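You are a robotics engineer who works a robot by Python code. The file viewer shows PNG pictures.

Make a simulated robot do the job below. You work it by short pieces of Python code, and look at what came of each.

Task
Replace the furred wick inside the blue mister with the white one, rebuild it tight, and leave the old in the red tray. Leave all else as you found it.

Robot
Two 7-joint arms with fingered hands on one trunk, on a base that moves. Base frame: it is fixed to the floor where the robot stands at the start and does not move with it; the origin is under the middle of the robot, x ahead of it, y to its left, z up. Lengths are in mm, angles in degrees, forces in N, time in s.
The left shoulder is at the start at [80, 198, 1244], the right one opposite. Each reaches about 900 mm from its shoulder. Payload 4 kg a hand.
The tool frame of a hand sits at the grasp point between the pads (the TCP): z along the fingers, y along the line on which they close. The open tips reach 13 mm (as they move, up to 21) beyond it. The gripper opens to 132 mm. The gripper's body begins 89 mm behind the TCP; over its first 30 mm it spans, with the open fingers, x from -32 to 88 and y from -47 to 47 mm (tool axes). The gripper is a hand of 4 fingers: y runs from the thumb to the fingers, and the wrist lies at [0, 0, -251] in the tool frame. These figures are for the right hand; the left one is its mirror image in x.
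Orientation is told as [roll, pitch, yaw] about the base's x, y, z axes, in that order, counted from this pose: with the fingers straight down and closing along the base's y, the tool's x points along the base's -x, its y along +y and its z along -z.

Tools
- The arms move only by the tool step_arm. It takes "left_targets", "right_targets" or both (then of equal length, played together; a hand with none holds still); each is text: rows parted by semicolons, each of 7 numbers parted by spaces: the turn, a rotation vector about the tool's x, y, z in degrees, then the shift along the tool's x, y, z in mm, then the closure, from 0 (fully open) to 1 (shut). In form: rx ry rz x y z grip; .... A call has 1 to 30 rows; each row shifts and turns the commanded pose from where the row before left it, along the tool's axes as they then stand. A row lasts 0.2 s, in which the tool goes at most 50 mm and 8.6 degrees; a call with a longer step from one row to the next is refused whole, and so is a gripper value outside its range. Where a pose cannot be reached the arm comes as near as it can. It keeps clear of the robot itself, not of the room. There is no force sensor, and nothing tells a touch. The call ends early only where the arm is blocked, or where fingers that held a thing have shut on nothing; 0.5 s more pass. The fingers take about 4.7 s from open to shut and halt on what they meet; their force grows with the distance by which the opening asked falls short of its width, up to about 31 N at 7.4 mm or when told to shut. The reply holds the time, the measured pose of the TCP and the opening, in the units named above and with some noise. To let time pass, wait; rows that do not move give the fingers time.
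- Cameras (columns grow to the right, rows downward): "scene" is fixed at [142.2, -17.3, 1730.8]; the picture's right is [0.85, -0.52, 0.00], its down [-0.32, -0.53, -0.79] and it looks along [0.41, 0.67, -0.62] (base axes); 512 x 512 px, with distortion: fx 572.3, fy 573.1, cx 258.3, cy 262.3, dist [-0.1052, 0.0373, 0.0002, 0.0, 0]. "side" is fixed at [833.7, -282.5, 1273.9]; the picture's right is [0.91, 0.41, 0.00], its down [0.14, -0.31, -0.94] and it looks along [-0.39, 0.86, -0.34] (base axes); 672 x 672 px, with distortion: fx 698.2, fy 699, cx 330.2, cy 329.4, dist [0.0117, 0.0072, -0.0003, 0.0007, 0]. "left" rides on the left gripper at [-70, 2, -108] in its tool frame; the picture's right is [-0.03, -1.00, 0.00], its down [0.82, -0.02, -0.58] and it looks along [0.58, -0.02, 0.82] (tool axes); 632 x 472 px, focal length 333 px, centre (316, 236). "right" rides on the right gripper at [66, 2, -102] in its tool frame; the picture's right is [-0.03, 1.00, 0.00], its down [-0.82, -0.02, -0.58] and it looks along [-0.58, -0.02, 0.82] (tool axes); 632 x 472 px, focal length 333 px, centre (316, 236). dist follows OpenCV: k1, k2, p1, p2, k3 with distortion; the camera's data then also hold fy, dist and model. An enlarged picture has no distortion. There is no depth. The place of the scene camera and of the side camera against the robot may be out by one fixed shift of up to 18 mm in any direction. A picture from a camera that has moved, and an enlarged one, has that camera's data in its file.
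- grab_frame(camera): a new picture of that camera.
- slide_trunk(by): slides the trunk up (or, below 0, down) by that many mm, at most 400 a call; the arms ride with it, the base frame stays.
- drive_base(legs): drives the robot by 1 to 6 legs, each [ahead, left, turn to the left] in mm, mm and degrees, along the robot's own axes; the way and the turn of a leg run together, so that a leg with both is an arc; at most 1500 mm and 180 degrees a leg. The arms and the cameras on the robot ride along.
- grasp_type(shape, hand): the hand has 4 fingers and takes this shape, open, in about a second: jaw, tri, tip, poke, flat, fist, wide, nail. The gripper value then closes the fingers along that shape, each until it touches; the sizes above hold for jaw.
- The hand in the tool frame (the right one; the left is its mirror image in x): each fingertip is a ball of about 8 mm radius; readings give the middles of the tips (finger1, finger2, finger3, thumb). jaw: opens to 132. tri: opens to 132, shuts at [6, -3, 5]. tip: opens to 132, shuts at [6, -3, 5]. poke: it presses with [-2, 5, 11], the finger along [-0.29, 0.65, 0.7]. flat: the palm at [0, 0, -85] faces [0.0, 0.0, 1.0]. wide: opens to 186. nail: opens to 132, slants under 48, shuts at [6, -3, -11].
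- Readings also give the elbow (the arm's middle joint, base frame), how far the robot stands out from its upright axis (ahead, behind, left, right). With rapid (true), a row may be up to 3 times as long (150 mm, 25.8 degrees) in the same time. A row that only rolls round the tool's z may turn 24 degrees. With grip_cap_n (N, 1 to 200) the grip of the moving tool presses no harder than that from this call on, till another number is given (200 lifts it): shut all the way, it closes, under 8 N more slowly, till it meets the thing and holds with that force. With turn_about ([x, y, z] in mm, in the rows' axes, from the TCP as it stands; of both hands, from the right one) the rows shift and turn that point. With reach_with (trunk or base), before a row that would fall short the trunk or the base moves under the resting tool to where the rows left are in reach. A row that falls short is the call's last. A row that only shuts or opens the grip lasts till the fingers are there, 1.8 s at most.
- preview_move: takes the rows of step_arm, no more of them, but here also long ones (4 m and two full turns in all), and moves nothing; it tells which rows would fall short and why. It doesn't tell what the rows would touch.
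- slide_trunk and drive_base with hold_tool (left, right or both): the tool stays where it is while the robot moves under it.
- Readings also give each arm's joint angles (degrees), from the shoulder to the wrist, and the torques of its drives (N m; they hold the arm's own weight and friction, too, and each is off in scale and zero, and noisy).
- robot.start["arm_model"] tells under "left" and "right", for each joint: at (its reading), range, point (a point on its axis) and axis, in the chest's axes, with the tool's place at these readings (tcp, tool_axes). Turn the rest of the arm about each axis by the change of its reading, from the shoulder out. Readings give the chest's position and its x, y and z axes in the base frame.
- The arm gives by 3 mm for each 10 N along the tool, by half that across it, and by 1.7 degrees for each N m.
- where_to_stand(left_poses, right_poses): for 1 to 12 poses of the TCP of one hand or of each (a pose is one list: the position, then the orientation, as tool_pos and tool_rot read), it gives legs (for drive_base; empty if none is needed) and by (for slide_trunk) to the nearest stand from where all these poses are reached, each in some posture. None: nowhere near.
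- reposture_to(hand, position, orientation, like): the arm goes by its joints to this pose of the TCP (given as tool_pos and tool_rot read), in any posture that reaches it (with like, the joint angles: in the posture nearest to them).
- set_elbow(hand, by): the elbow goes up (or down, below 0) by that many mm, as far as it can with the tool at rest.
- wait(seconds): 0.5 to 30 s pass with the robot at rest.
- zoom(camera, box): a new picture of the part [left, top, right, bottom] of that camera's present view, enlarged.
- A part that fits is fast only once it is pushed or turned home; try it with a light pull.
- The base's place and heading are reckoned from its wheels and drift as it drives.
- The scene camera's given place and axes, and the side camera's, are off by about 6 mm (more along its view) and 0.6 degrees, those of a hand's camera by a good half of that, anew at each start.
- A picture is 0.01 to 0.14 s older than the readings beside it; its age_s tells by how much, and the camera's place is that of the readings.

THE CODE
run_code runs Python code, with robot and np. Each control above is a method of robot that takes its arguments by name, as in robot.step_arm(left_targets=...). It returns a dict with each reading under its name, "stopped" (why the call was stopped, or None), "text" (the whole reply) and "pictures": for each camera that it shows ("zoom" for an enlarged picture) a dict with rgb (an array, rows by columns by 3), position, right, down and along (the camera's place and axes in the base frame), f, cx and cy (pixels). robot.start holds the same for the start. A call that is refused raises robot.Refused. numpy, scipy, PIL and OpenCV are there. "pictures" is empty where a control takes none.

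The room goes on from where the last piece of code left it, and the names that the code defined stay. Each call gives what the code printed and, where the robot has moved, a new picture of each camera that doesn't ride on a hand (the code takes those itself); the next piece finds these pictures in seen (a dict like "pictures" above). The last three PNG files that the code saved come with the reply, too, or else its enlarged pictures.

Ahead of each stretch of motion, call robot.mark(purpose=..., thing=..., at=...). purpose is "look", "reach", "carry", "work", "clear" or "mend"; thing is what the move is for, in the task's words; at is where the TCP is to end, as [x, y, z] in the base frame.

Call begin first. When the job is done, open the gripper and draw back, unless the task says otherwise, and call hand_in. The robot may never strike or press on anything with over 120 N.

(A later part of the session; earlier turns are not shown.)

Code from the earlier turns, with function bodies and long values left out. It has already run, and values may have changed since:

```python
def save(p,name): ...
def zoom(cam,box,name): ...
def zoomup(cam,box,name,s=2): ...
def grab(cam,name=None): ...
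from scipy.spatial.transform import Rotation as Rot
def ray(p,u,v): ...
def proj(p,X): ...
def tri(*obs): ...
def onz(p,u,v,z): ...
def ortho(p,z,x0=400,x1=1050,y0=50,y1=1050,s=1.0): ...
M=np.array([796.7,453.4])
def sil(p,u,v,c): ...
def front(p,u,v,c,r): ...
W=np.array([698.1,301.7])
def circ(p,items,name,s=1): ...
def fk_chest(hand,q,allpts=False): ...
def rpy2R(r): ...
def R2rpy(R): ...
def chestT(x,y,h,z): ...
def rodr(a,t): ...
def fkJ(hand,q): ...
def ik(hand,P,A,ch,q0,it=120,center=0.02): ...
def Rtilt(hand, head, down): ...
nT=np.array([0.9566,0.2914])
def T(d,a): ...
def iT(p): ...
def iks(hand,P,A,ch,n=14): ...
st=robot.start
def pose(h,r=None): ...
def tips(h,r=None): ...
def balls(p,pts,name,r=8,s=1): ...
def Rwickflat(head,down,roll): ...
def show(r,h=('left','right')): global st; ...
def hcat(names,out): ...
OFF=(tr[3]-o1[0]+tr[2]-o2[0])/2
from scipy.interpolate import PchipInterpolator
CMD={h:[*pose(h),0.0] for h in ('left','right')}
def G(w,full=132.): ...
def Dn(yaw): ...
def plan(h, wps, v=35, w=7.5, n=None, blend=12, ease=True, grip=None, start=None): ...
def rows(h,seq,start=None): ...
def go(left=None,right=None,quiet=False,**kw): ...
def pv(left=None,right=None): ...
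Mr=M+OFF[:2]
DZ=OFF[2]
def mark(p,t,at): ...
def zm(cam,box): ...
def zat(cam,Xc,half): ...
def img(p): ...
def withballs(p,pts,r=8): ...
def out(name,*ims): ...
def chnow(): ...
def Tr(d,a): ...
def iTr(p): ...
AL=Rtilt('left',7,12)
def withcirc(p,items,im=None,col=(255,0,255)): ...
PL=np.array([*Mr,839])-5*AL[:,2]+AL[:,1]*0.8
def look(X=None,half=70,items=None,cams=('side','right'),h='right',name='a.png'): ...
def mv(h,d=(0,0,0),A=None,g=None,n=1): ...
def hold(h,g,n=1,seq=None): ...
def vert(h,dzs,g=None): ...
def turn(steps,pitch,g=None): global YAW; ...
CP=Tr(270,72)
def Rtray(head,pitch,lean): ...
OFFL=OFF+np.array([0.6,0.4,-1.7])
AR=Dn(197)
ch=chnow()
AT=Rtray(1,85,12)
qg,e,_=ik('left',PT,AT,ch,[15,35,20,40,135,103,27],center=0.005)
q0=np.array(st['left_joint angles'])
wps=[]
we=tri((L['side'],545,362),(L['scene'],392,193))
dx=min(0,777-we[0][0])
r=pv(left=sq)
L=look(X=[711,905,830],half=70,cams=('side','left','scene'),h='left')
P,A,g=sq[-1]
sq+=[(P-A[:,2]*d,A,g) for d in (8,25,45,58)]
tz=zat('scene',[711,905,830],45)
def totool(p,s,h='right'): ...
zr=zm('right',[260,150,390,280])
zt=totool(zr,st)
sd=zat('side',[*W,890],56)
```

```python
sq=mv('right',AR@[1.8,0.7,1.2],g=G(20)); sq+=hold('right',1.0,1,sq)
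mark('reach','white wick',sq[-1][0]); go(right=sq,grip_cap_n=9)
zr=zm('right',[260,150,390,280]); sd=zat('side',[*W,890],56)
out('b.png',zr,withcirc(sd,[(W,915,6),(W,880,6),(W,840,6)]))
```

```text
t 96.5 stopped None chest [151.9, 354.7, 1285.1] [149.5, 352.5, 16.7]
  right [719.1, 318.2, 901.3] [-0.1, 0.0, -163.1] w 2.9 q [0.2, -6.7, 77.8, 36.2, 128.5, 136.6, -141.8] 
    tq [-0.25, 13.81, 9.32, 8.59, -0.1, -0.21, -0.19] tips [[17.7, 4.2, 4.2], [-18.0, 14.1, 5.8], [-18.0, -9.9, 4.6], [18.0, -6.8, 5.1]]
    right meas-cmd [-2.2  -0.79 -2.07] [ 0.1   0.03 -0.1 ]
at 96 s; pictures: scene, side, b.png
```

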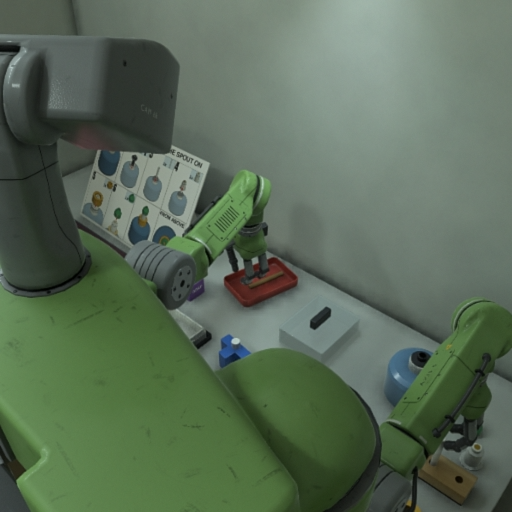

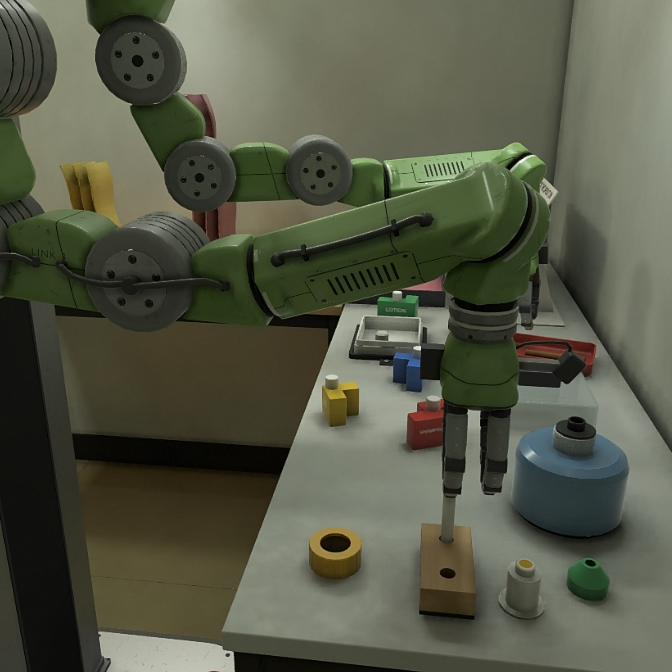

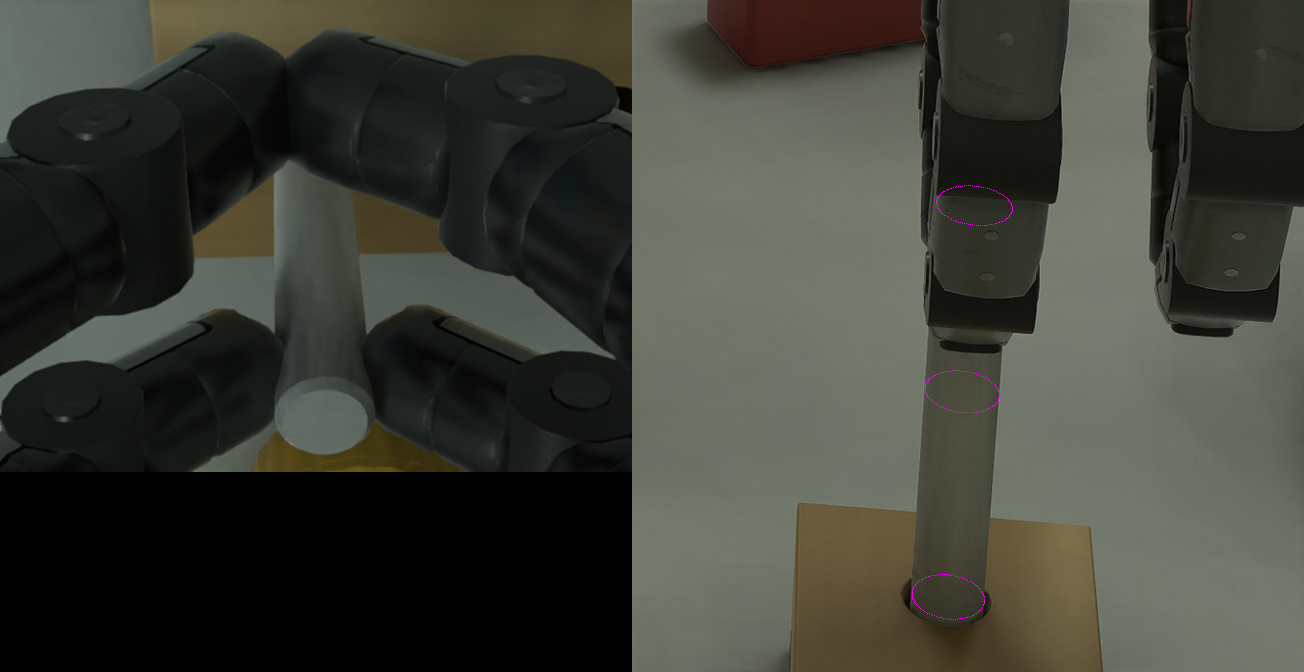

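```python
P,A,g=CMD['right']; PH=np.array([817.5,470.3,1017.5])
sr=vert('right',[3,10,20,32])
sr+=plan('right',[(P+[2,3,55],None),(np.array([775,375,1012.]),None),(np.array([805,440,1022.]),None),(PH,None)],v=24,start=sr[-1],ease=True)
ch=chnow(); PG=PL-AL[:,2]*62+[0,0,40]
q0=np.array(st['left_joint angles']); qg,e,_=ik('left',PG,AL,ch,[-40,-25,70,35,85,35,-10],center=0.002); print(PG,iTr(PG),qg,e)
P0=CMD['left'][0]; key=np.array([[*iTr(P0),P0[2]],[305,640,925],[265,500,955],[228,345,950],[232,262,925],[*iTr(PG),PG[2]]]); ks=[0,0.2,0.45,0.72,0.9,1]
f=PchipInterpolator(ks,key); wps=[]
for s in np.linspace(0,1,21)[1:]:
    p,A_,J,pts=fkJ('left',q0+(qg-q0)*min(1,s/0.92)); A_=Rot.from_matrix(ch[1]@A_).as_matrix(); k=f(s)
    wps.append((np.r_[Tr(k[0],k[1]),k[2]],A_))
wps[-1]=(PG,AL)
sl=plan('left',wps,v=35,w=8.2,blend=6,grip=0.0)
q=q0
for i,(p,A_,g_) in enumerate(sl):
    q,e,pts=ik('left',p,A_,ch,q,it=40,center=0.002); w=min(74,19+2.8*(i+1))
    pt=np.array([p+A_@[x,y,z] for x in(-27,27) for y,z in ((-w-8,5),(w+8,5),(-72,-45),(72,-45))])
    print(i,iTr(p).round(),p[2].round(),'low',pt[:,2].min().round(),'dM',np.linalg.norm(pt[:,:2]-Mr,axis=1).min().round(),q.round(),e)
r=pv(left=sl,right=sr); print(len(sr))
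```

```text
[734.22 456.78 892.93] [271.78 247.87] [-39.98 -28.99  69.57  39.39  87.72  34.45  -9.39] 0.0
0 [329. 689.] 885.0 low 871.0 dM 369.0 [ 13.  22.  55.  19. 138. 103.  25.] 0.0
1 [323. 680.] 897.0 low 881.0 dM 359.0 [ 11.  16.  61.  23. 133. 104.  20.] 0.0
2 [317. 667.] 908.0 low 890.0 dM 349.0 [  8.   9.  66.  27. 129. 104.  15.] 0.0
3 [310. 653.] 918.0 low 895.0 dM 340.0 [  5.   3.  70.  31. 126. 104.  11.] 0.0
4 [304. 637.] 926.0 low 898.0 dM 331.0 [  2.  -3.  74.  35. 123. 103.   7.] 0.0
5 [297. 617.] 934.0 low 900.0 dM 321.0 [ -2.  -9.  76.  39. 120. 102.   3.] 0.0
6 [290. 593.] 941.0 low 903.0 dM 309.0 [ -6. -15.  78.  44. 117. 100.   0.] 0.0
7 [282. 566.] 947.0 low 905.0 dM 297.0 [-11. -19.  79.  49. 114.  99.  -2.] 0.0
8 [275. 538.] 952.0 low 905.0 dM 260.0 [-15. -23.  78.  53. 111.  98.  -5.] 0.0
9 [268. 512.] 954.0 low 904.0 dM 225.0 [-20. -27.  78.  56. 108.  95.  -7.] 0.0
10 [261. 486.] 955.0 low 902.0 dM 194.0 [-24. -29.  76.  60. 106.  93.  -8.] 0.0
11 [254. 461.] 955.0 low 900.0 dM 167.0 [-28. -32.  75.  62. 103.  90. -10.] 0.0
12 [246. 435.] 954.0 low 898.0 dM 146.0 [-32. -34.  73.  65. 101.  88. -12.] 0.0
13 [239. 409.] 953.0 low 896.0 dM 129.0 [-36. -35.  72.  66. 100.  85. -13.] 0.0
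14 [233. 384.] 952.0 low 896.0 dM 108.0 [-40. -36.  70.  67.  98.  81. -15.] 0.0
15 [229. 361.] 951.0 low 896.0 dM 95.0 [-42. -36.  68.  68.  97.  77. -17.] 0.0
16 [228. 338.] 949.0 low 897.0 dM 89.0 [-44. -36.  66.  68.  97.  72. -19.] 0.0
17 [228. 315.] 945.0 low 897.0 dM 83.0 [-45. -36.  65.  68.  97.  67. -21.] 0.0
18 [229. 293.] 940.0 low 897.0 dM 89.0 [-46. -35.  63.  67.  98.  60. -23.] 0.0
19 [230. 275.] 933.0 low 895.0 dM 104.0 [-45. -34.  61.  66.  98.  53. -25.] 0.0
20 [234. 261.] 923.0 low 893.0 dM 116.0 [-44. -34.  60.  65. 100.  45. -27.] 0.0
21 [258. 250.] 903.0 low 875.0 dM 107.0 [-41. -27.  55.  59.  99.  38. -24.] 0.0
22 [272. 248.] 893.0 low 865.0 dM 98.0 [-40. -23.  53.  57.  98.  36. -22.] 0.0
23 rows: every row is in reach
left fingertips at the last pose, as now bent (base frame): [[742.0, 477.0, 909.0], [733.0, 476.0, 874.0], [738.0, 438.0, 874.0], [745.0, 439.0, 910.0]]
right fingertips at the last pose, as now bent (base frame): [[834.0, 469.0, 1012.0], [803.0, 450.0, 1011.0], [796.0, 472.0, 1011.0], [831.0, 481.0, 1011.0]]
15
at 96 s; pictures: scene, side
```

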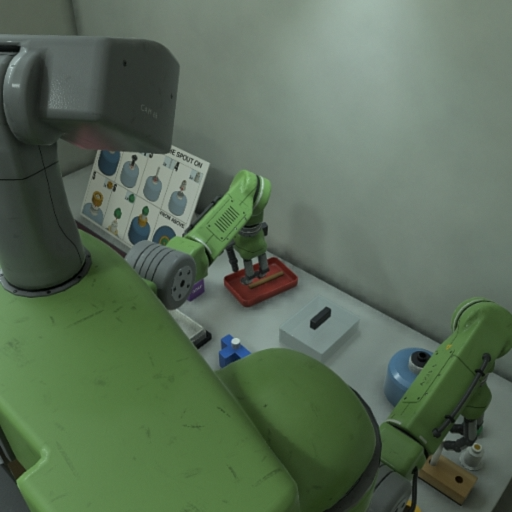

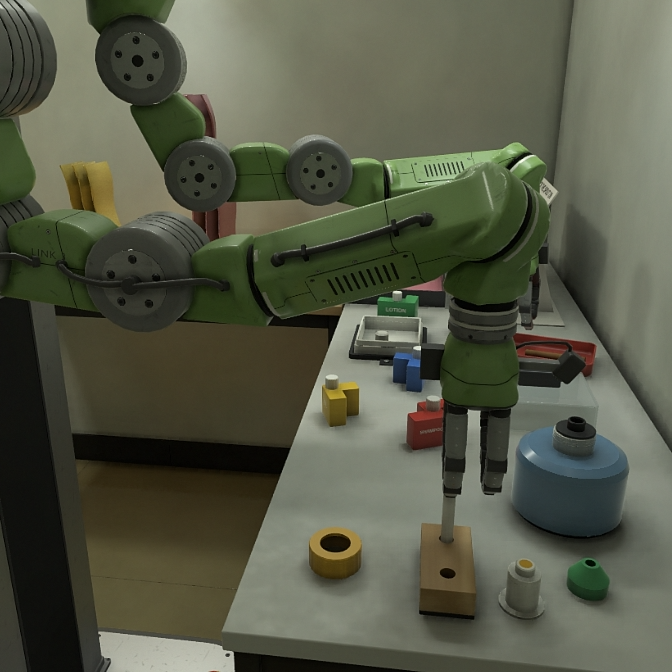

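```python
mark('carry','white wick',PH); go(left=sl,right=sr)
def alook(zc=928,name='a.png',items=None,lh=45):
    sd=zat('side',[*M,zc],56); pl_=grab('left'); u,v=proj(pl_,np.array([*Mr,zc+DZ]))[0]; u+=4; v=max(v,lh)
    zl=zm('left',[u-lh*632/472,v-lh,u+lh*632/472,v+lh])
    out(name,withcirc(sd,items or []),zl); return sd,zl,pl_
sd,zl,pl_=alook(items=[(M,922.1,9.5),(M,929,6),(M,975,6)]); out('b.png',pl_,grab('right'))
```

```text
t 102.3 stopped None chest [150.8, 354.6, 1291.7] [149.5, 352.5, 16.7]
  left [733.1, 459.5, 890.8] [-0.5, -78.0, 7.4] w 131.8 q [-40.0, -28.9, 69.3, 38.2, 85.2, 34.3, -6.4] 
    tq [-0.72, 7.02, 12.31, 6.46, -0.53, -0.04, 0.03] tips [[-18.1, 74.1, 4.9], [18.0, 74.7, 4.9], [17.6, -74.4, 4.8], [-18.3, -74.2, 4.5]]
  right [815.8, 466.7, 1015.7] [-0.2, 0.0, -163.1] w 3.5 q [-11.0, 50.2, 39.7, 16.1, 130.1, 134.3, -129.1] 
    tq [-0.39, 22.83, 9.44, 8.81, -0.14, -0.16, -0.24] tips [[18.5, 5.1, 5.1], [-18.0, 14.1, 5.8], [-17.8, -9.6, 5.2], [18.3, -7.9, 5.4]]
    left meas-cmd [-1.12  2.72 -2.13] [-0.1  -0.01 -0.09]
    right meas-cmd [-1.7 -3.6 -1.8] [ 0.19  0.06 -0.1 ]
at 102 s; pictures: scene, side, a.png, b.png
```

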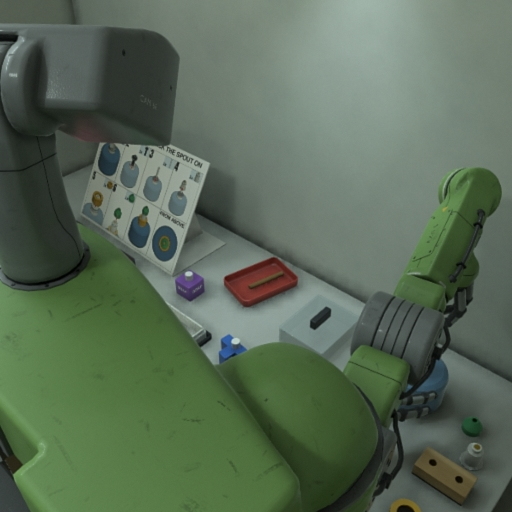

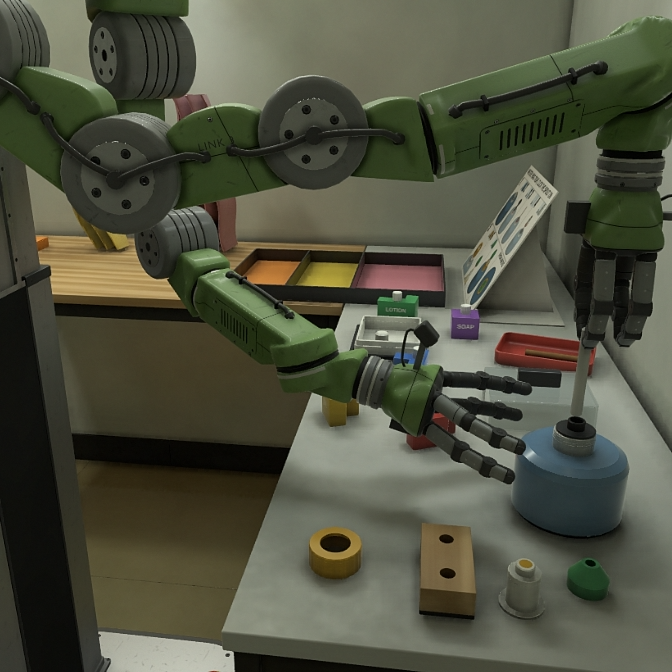

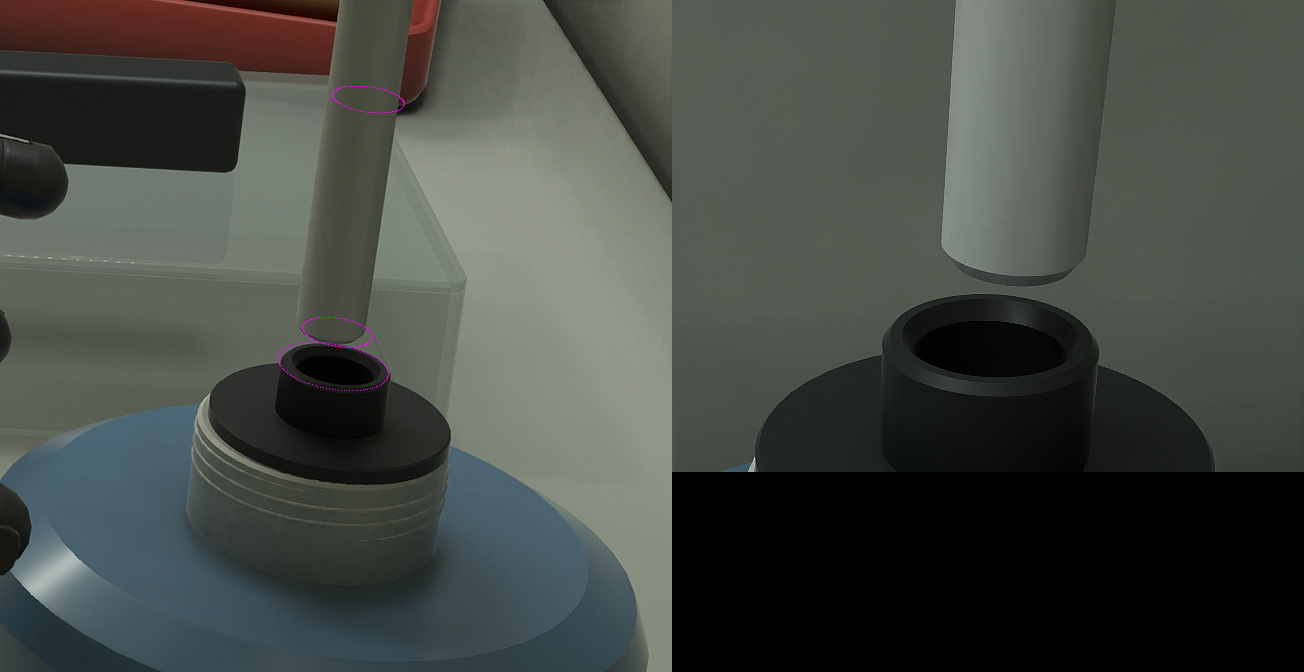

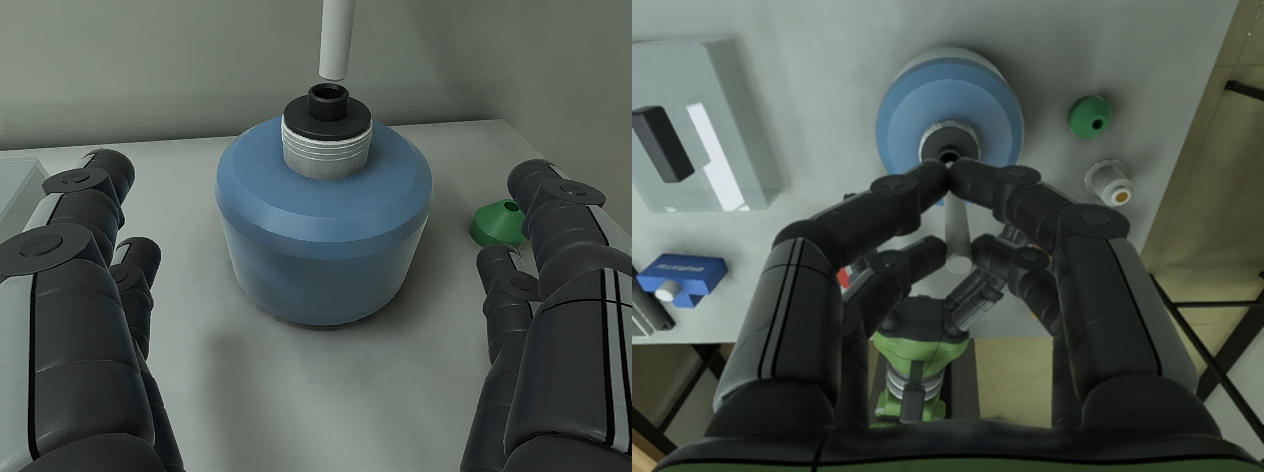

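```python
def fixcam(p,uv,X):
    # rotate a hand camera's data so that pixel uv looks at X (robot frame)
    o,d=ray(p,*uv); t=(X-o)/np.linalg.norm(X-o); R=Rot.from_rotvec(np.cross(d,t)).as_matrix(); q=dict(p)
    for k in('right','down','along'): q[k]=R@p[k]
    return q
B=np.array([797.0,453.4,922.1]); zf=fixcam(zl,(990.5-672,340),B+OFFL); Bl=(B+OFFL)[:2]
print('left: boss low',sil(zf,985.5-672,440,Bl),'wick',sil(zf,1013.5-672,248,Bl),sil(zf,1035-672,2,Bl))
pf=fixcam(pl_,(328.7,92),B+OFFL); print('tank',[sil(pf,*uv,Bl) for uv in [(217,200),(432,200),(226,255),(419,255),(333,73),(339,1)]])
print('side',sil(sd,333,320,B[:2]),sil(sd,376.5,2,B[:2]),sil(sd,334.5,367,B[:2]))
```

```text
left: boss low (-0.0, 904.0) wick (1.6, 921.6) (2.2, 940.5)
tank [(-62.4, 863.4), (61.3, 869.6), (-65.4, 819.9), (65.0, 828.7), (1.5, 922.2), (2.3, 949.8)]
side (-1.2, 931.2) (-1.0, 993.5) (0.1, 921.9)
at 102 s; pictures: none, as the robot has not moved
```

```python
AR2=Rot.from_rotvec(np.radians(-1.4)*np.array([0.993,0.122,0])).as_matrix()@AR
sq=mv('right',(0.7,3.8,-5),A=AR2,n=2)
mark('work','white wick (into the holder)',sq[-1][0]+[0,0,-80]); go(right=sq)
sd,zl,pl_=alook(items=[(B,922.1,9.5),(B,926,6),(B,975,6)])
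```

```text
t 104.0 stopped None chest [150.7, 354.6, 1291.7] [149.5, 352.5, 16.8]
  right [815.6, 470.6, 1010.7] [1.3, -0.2, -163.0] w 3.4 q [-11.8, 51.7, 37.3, 15.8, 129.5, 133.2, -127.8] 
    tq [-0.57, 23.96, 8.99, 8.08, -0.09, -0.28, -0.18] tips [[18.5, 5.1, 5.1], [-18.0, 14.1, 5.8], [-17.8, -9.6, 5.2], [18.3, -7.9, 5.4]]
    right meas-cmd [-2.6 -3.5 -1.8] [ 0.09 -0.02  0.  ]
at 104 s; pictures: scene, side, a.png
```

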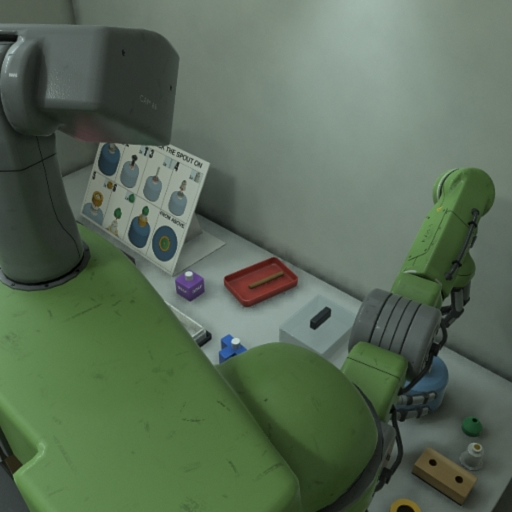

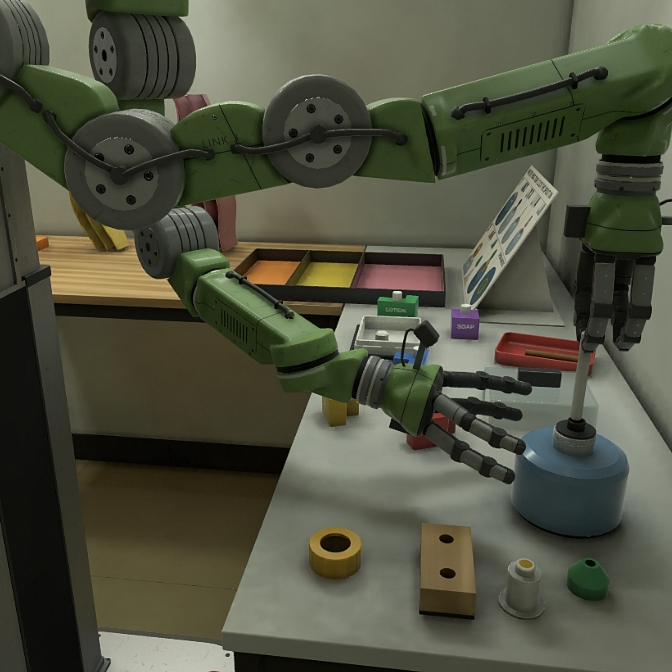

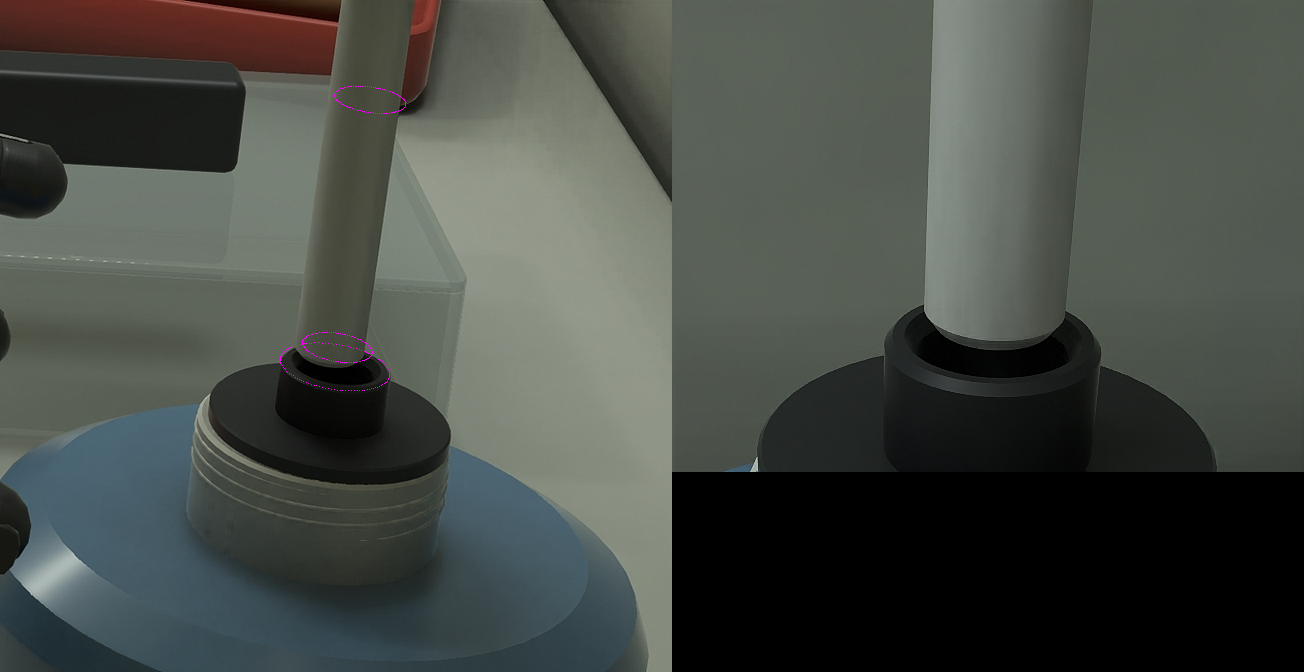

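```python
P,A,g=CMD['right']; P=P+[1.1,0.1,0]; WI0=P.copy()
sq=[(P+[0,0,dz],A,g) for dz in (-1,-3.5,-7,-12,-19,-27,-35,-40)]
go(right=sq)
sd,zl,pl_=alook(items=[(B,922.1,9.5),(B,965,6)])
```

```text
t 106.1 stopped None chest [150.9, 354.1, 1286.4] [149.5, 352.5, 16.7]
  right [819.2, 472.8, 971.3] [1.4, -0.4, -163.1] w 3.2 q [-11.8, 51.0, 31.4, 19.8, 132.4, 128.9, -124.9] 
    tq [-0.1, 23.4, 9.68, 8.86, -0.17, -0.12, -0.21] tips [[18.5, 5.1, 5.1], [-18.0, 14.1, 5.8], [-17.8, -9.6, 5.2], [18.3, -7.9, 5.4]]
    right meas-cmd [-0.1 -1.4 -1.2] [-0.07  0.14 -0.1 ]
at 106 s; pictures: scene, side, a.png
```

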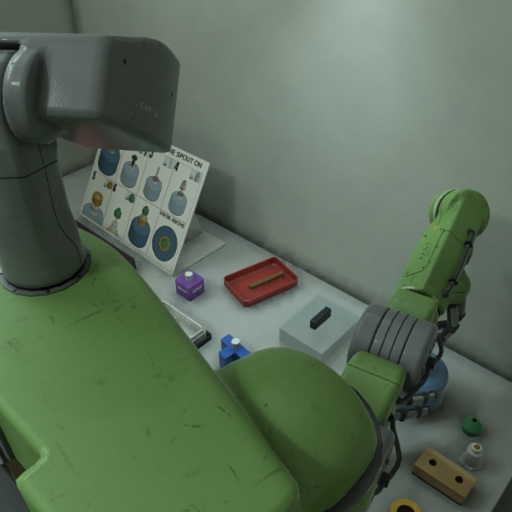

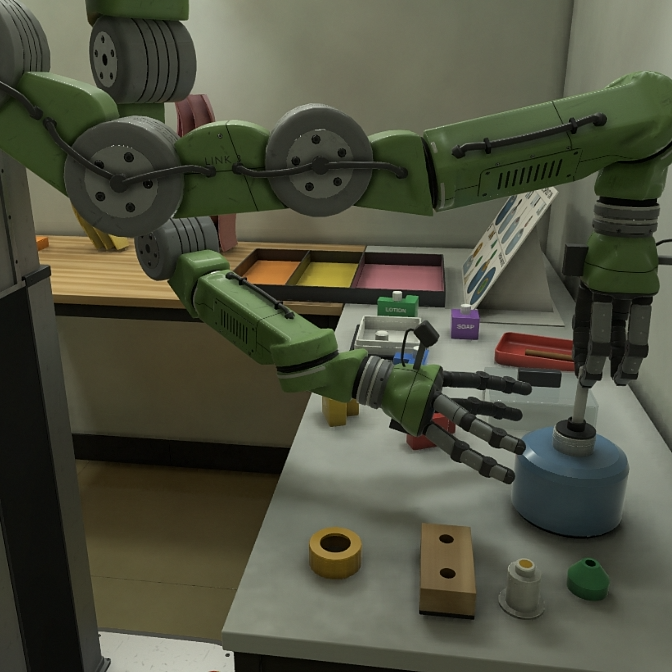

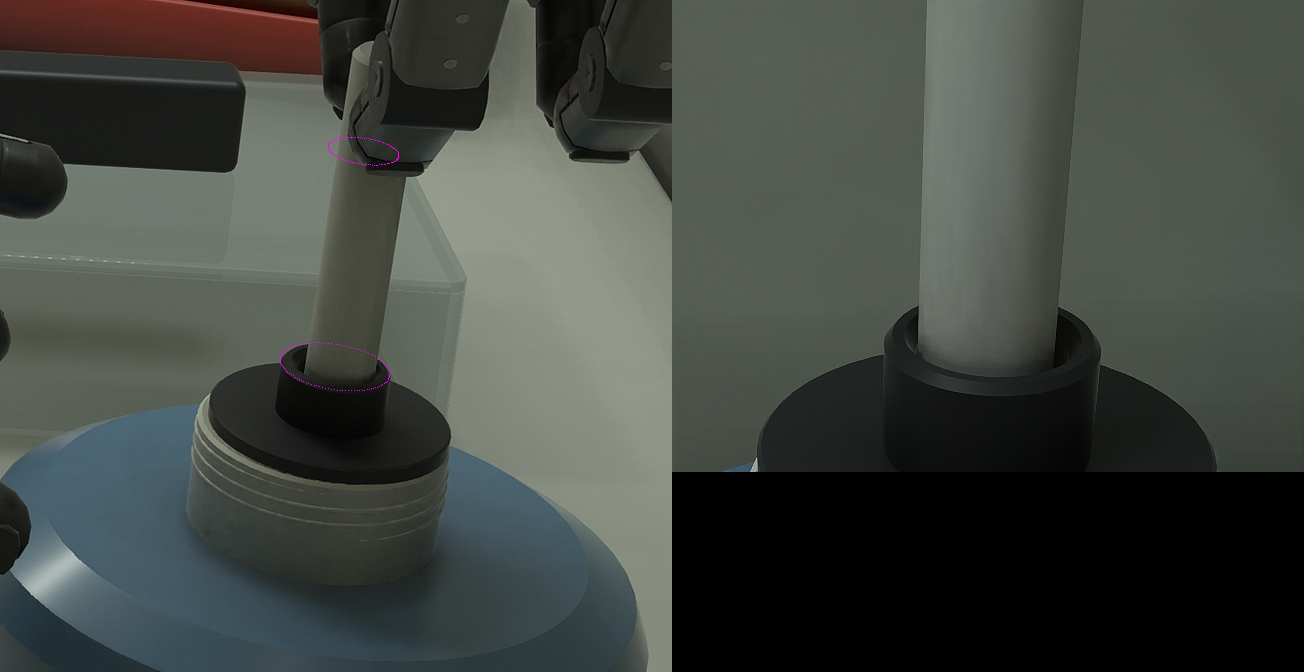

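```python
P,A,g=CMD['right']; P=P+[-1.0,-0.4,0]
sq=[(P+[0,0,dz],A,g) for dz in (-5,-14,-24,-33,-39,-41.5,-43)]
go(right=sq)
sd,zl,pl_=alook(zc=935,items=[(B,922.1,9.5),(B,943.4,5)],lh=55); out('b.png',zm('right',[260,150,390,280]))
```

```text
t 108.0 stopped None chest [150.3, 354.4, 1286.9] [149.5, 352.5, 16.8]
  right [815.4, 472.7, 928.4] [1.2, -0.3, -163.1] w 3.4 q [-11.9, 49.0, 27.0, 22.8, 136.0, 123.1, -121.2] 
    tq [-0.12, 21.93, 8.0, 7.04, -0.07, -0.26, -0.18] tips [[18.5, 5.1, 5.1], [-18.0, 14.1, 5.8], [-17.8, -9.6, 5.2], [18.3, -7.9, 5.4]]
    right meas-cmd [-2.9 -1.1 -1.1] [ 0.16  0.11 -0.1 ]
at 108 s; pictures: scene, side, a.png, b.png
```

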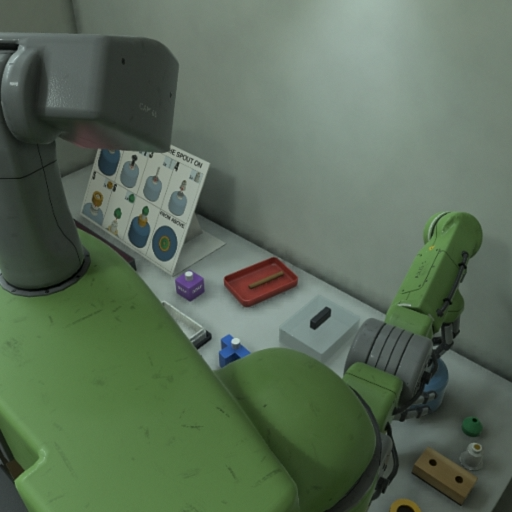

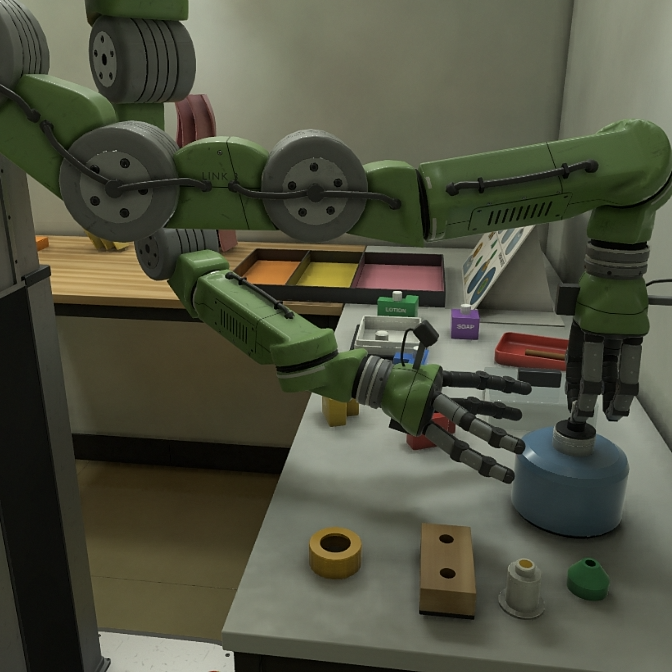

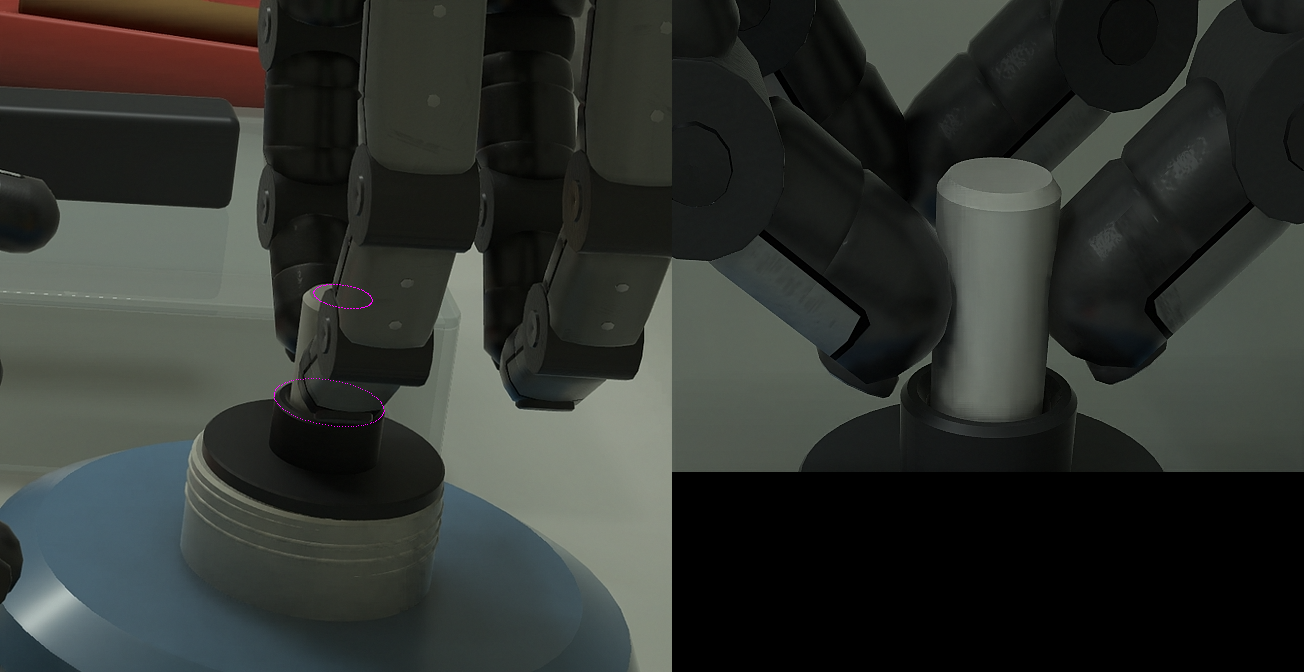

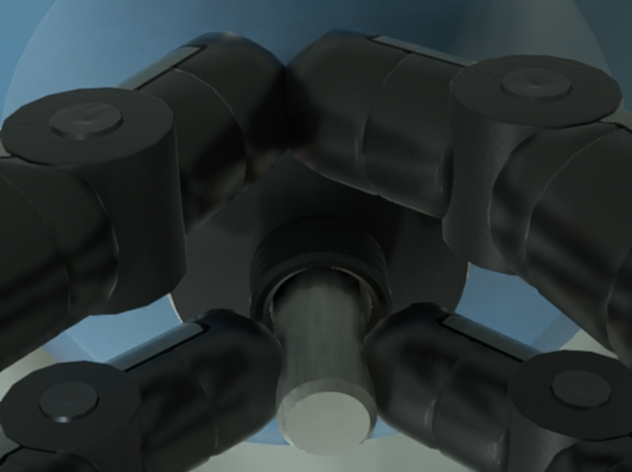

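```python
P,A,g=CMD['right']
sq=hold('right',G(30),1)
sq+=plan('right',[(P+[0,0,32],AR),([815,400,966],None),([*(CP+[8,22]),925],None),([*CP,880],None),([*CP,835.3],None)],v=30,grip=G(30))
r=pv(right=sq)
mark('reach','chimney',sq[-1][0]); go(right=sq)
L=look(items=[(CP-OFF[:2]-1,811,21)],cams=('side','right'))
pl_=grab('left'); out('b.png',zm('left',[250,20,410,180]),withcirc(zat('scene',[*M,925],43),[(B,943.4,5),(B,911.6,21)]))
```

```text
13 rows: every row is in reach
right fingertips at the last pose, as now bent (base frame): [[800.0, 287.0, 829.0], [769.0, 268.0, 828.0], [762.0, 291.0, 829.0], [797.0, 299.0, 829.0]]
t 111.6 stopped None chest [151.3, 353.2, 1287.0] [149.5, 352.5, 16.7]
  right [782.0, 285.9, 833.9] [-0.2, -0.3, -163.1] w 30.6 q [5.6, 12.4, 50.2, 35.8, 138.0, 122.1, -137.9] 
    tq [-0.44, 17.13, 9.42, 8.64, -0.03, -0.24, -0.2] tips [[17.2, 23.2, 4.5], [-18.7, 22.3, 5.9], [-18.4, -22.6, 4.8], [17.8, -23.3, 4.6]]
    right meas-cmd [-1.77 -2.12 -1.4 ] [ 0.1   0.35 -0.1 ]
at 112 s; pictures: scene, side, a.png, b.png
```

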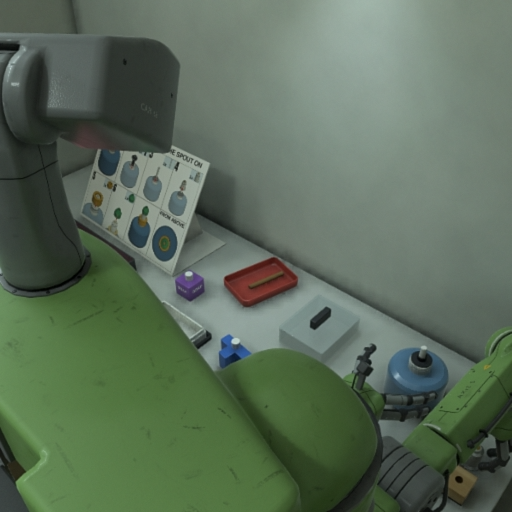

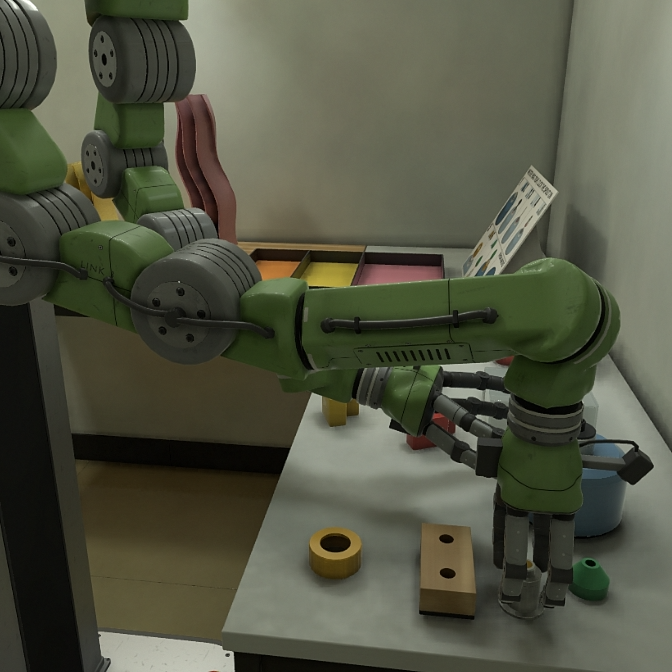

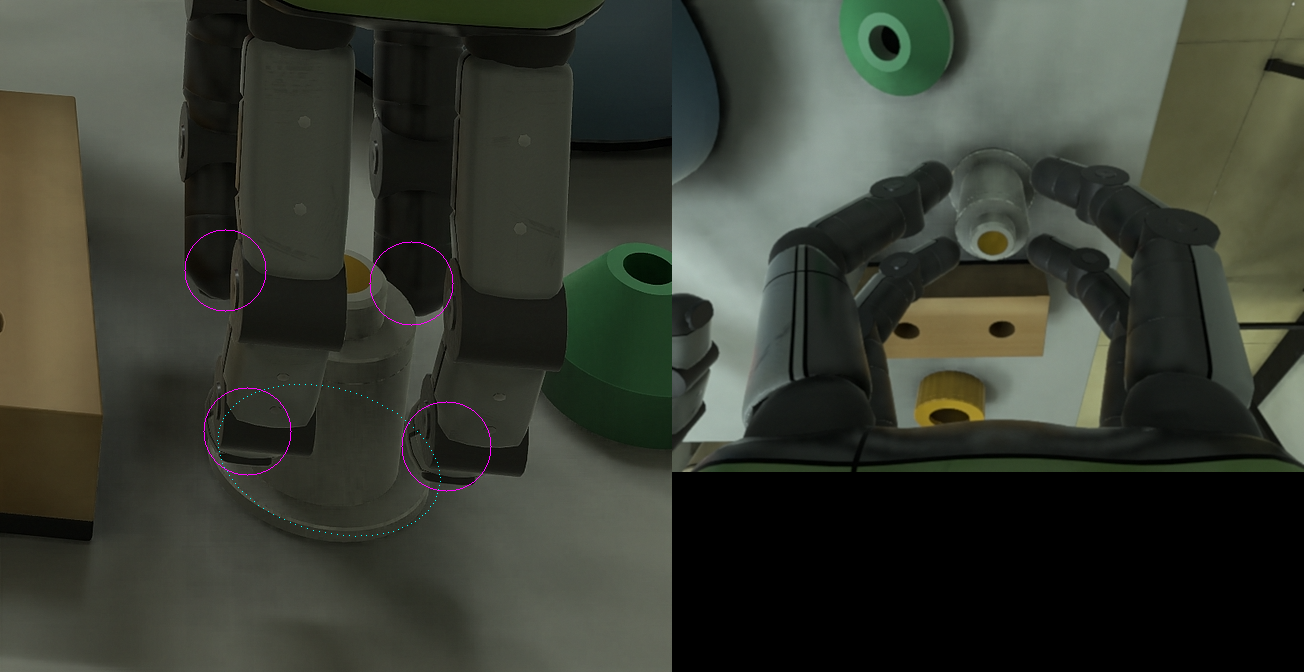

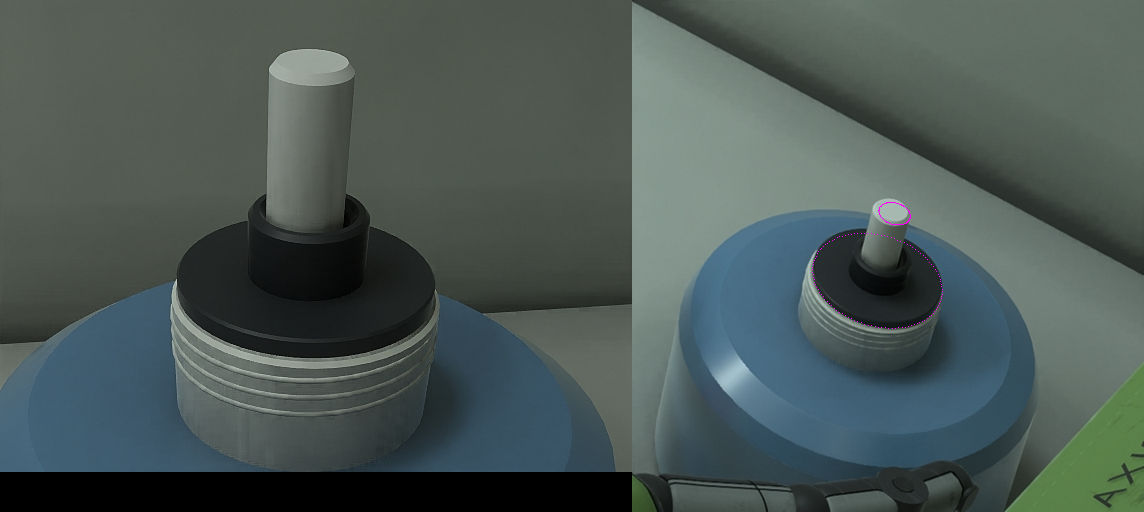

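```python
go(right=hold('right',1.0,1),grip_cap_n=5)
if st['right_grip_width']>10: go(right=hold('right',1.0,2))
sq=plan('right',[([*CP,870],None),([*(CP+[18,40]),955],None),([806,400,988],None),([801.5,460,987],None),([801.2,466.3,975.5],None)],v=28,blend=8)
r=pv(right=sq)
mark('carry','chimney',[801,466,937]); go(right=sq)
sd,zl,pl_=alook(zc=940,items=[(B,911.6,21),(B,949,21),(B,975,15)],lh=70)
```

```text
t 113.9 stopped None chest [151.0, 353.2, 1287.0] [149.5, 352.5, 16.7]
  right [781.8, 286.2, 834.1] [-0.2, -0.2, -163.1] w 6.1 q [5.6, 12.3, 50.2, 36.0, 138.0, 122.0, -137.8] 
    tq [-0.3, 17.84, 9.2, 8.33, -0.07, -0.19, -0.21] tips [[18.3, 8.1, 5.1], [-18.7, 9.2, 5.0], [-18.8, -10.4, 5.5], [19.4, -11.1, 4.7]]
    right meas-cmd [-1.97 -1.82 -1.2 ] [ 0.13  0.25 -0.1 ]
12 rows: every row is in reach
right fingertips at the last pose, as now bent (base frame): [[819.0, 461.0, 969.0], [785.0, 451.0, 969.0], [779.0, 469.0, 969.0], [814.0, 481.0, 969.0]]
t 116.9 stopped None chest [151.6, 353.2, 1287.1] [149.5, 352.5, 16.7]
  right [797.8, 466.0, 974.4] [-0.2, -0.3, -163.1] w 6.0 q [-11.7, 41.2, 41.8, 23.4, 129.4, 135.4, -129.1] 
    tq [0.48, 22.23, 9.32, 8.59, -0.07, -0.22, -0.26] tips [[18.3, 8.1, 5.1], [-18.7, 9.2, 5.0], [-17.6, -8.7, 4.9], [17.5, -10.9, 4.5]]
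    right meas-cmd [-3.4 -0.3 -1.1] [ 0.1   0.35 -0.1 ]
at 117 s; pictures: scene, side, a.png
```

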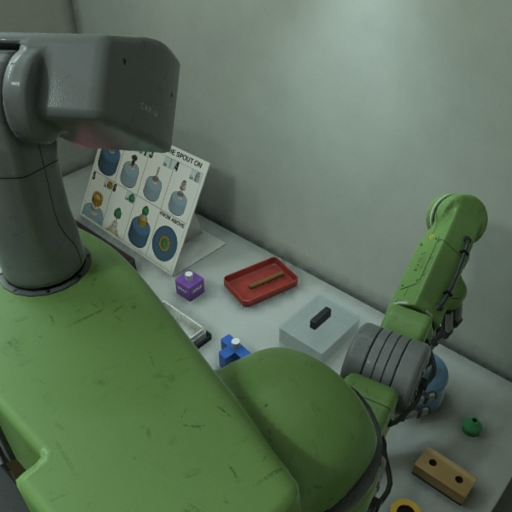

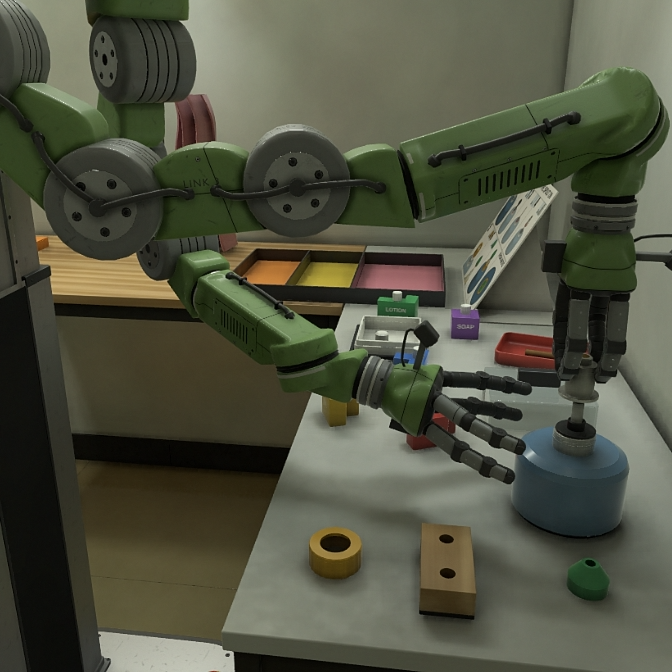

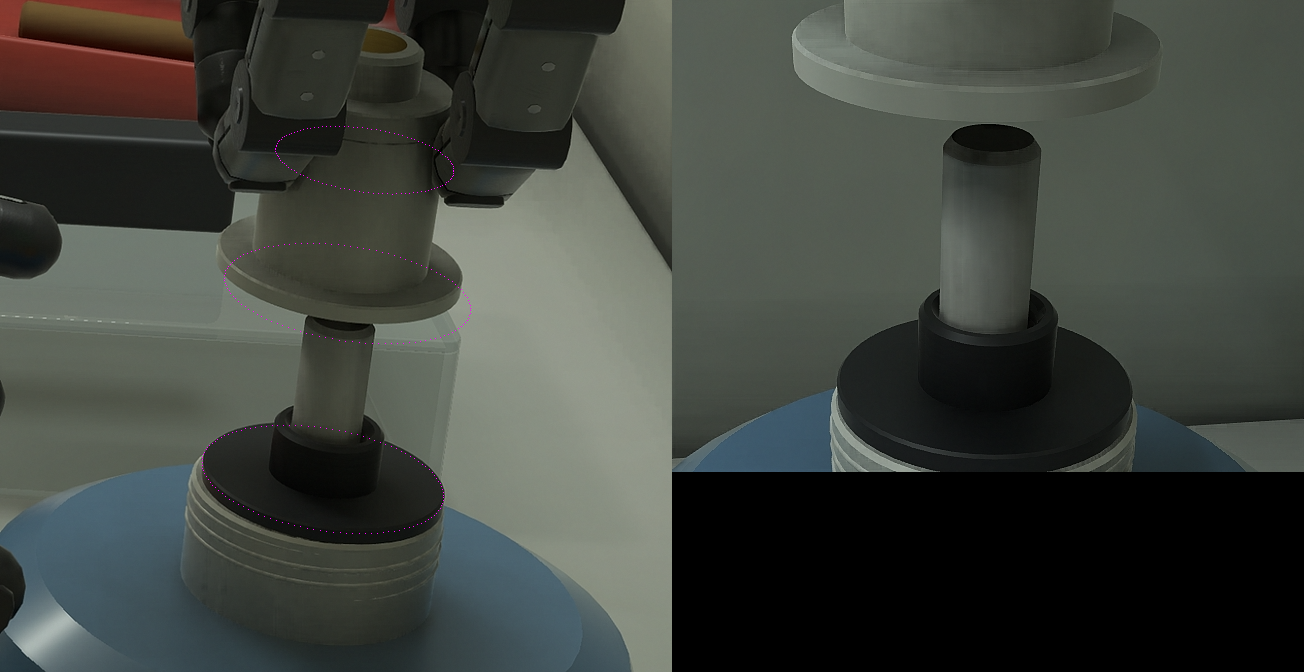

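```python
P,A,g=CMD['right']; P=P+[1.6,-2.3,0]
sq=[(P+[0,0,dz],A,g) for dz in (-2,-7,-14,-21,-26)]
mark('work','chimney (over the wick)',sq[-1][0]+[0,0,-14]); go(right=sq)
sd,zl,pl_=alook(zc=925,items=[(B,911.6,21),(B,925.5,21),(B,950,15)],lh=60)
```

```text
t 118.2 stopped None chest [151.5, 353.3, 1287.1] [149.5, 352.5, 16.7]
  right [801.5, 463.1, 947.2] [-0.2, -0.2, -163.1] w 6.0 q [-11.2, 40.8, 37.8, 25.4, 132.4, 131.1, -126.6] 
    tq [0.08, 22.64, 9.55, 8.85, -0.02, -0.26, -0.18] tips [[18.3, 8.1, 5.1], [-18.7, 9.2, 5.0], [-17.6, -8.7, 4.9], [17.5, -10.9, 4.5]]
    right meas-cmd [-1.3 -0.9 -2.3] [ 0.13  0.25 -0.1 ]
at 118 s; pictures: scene, side, a.png
```

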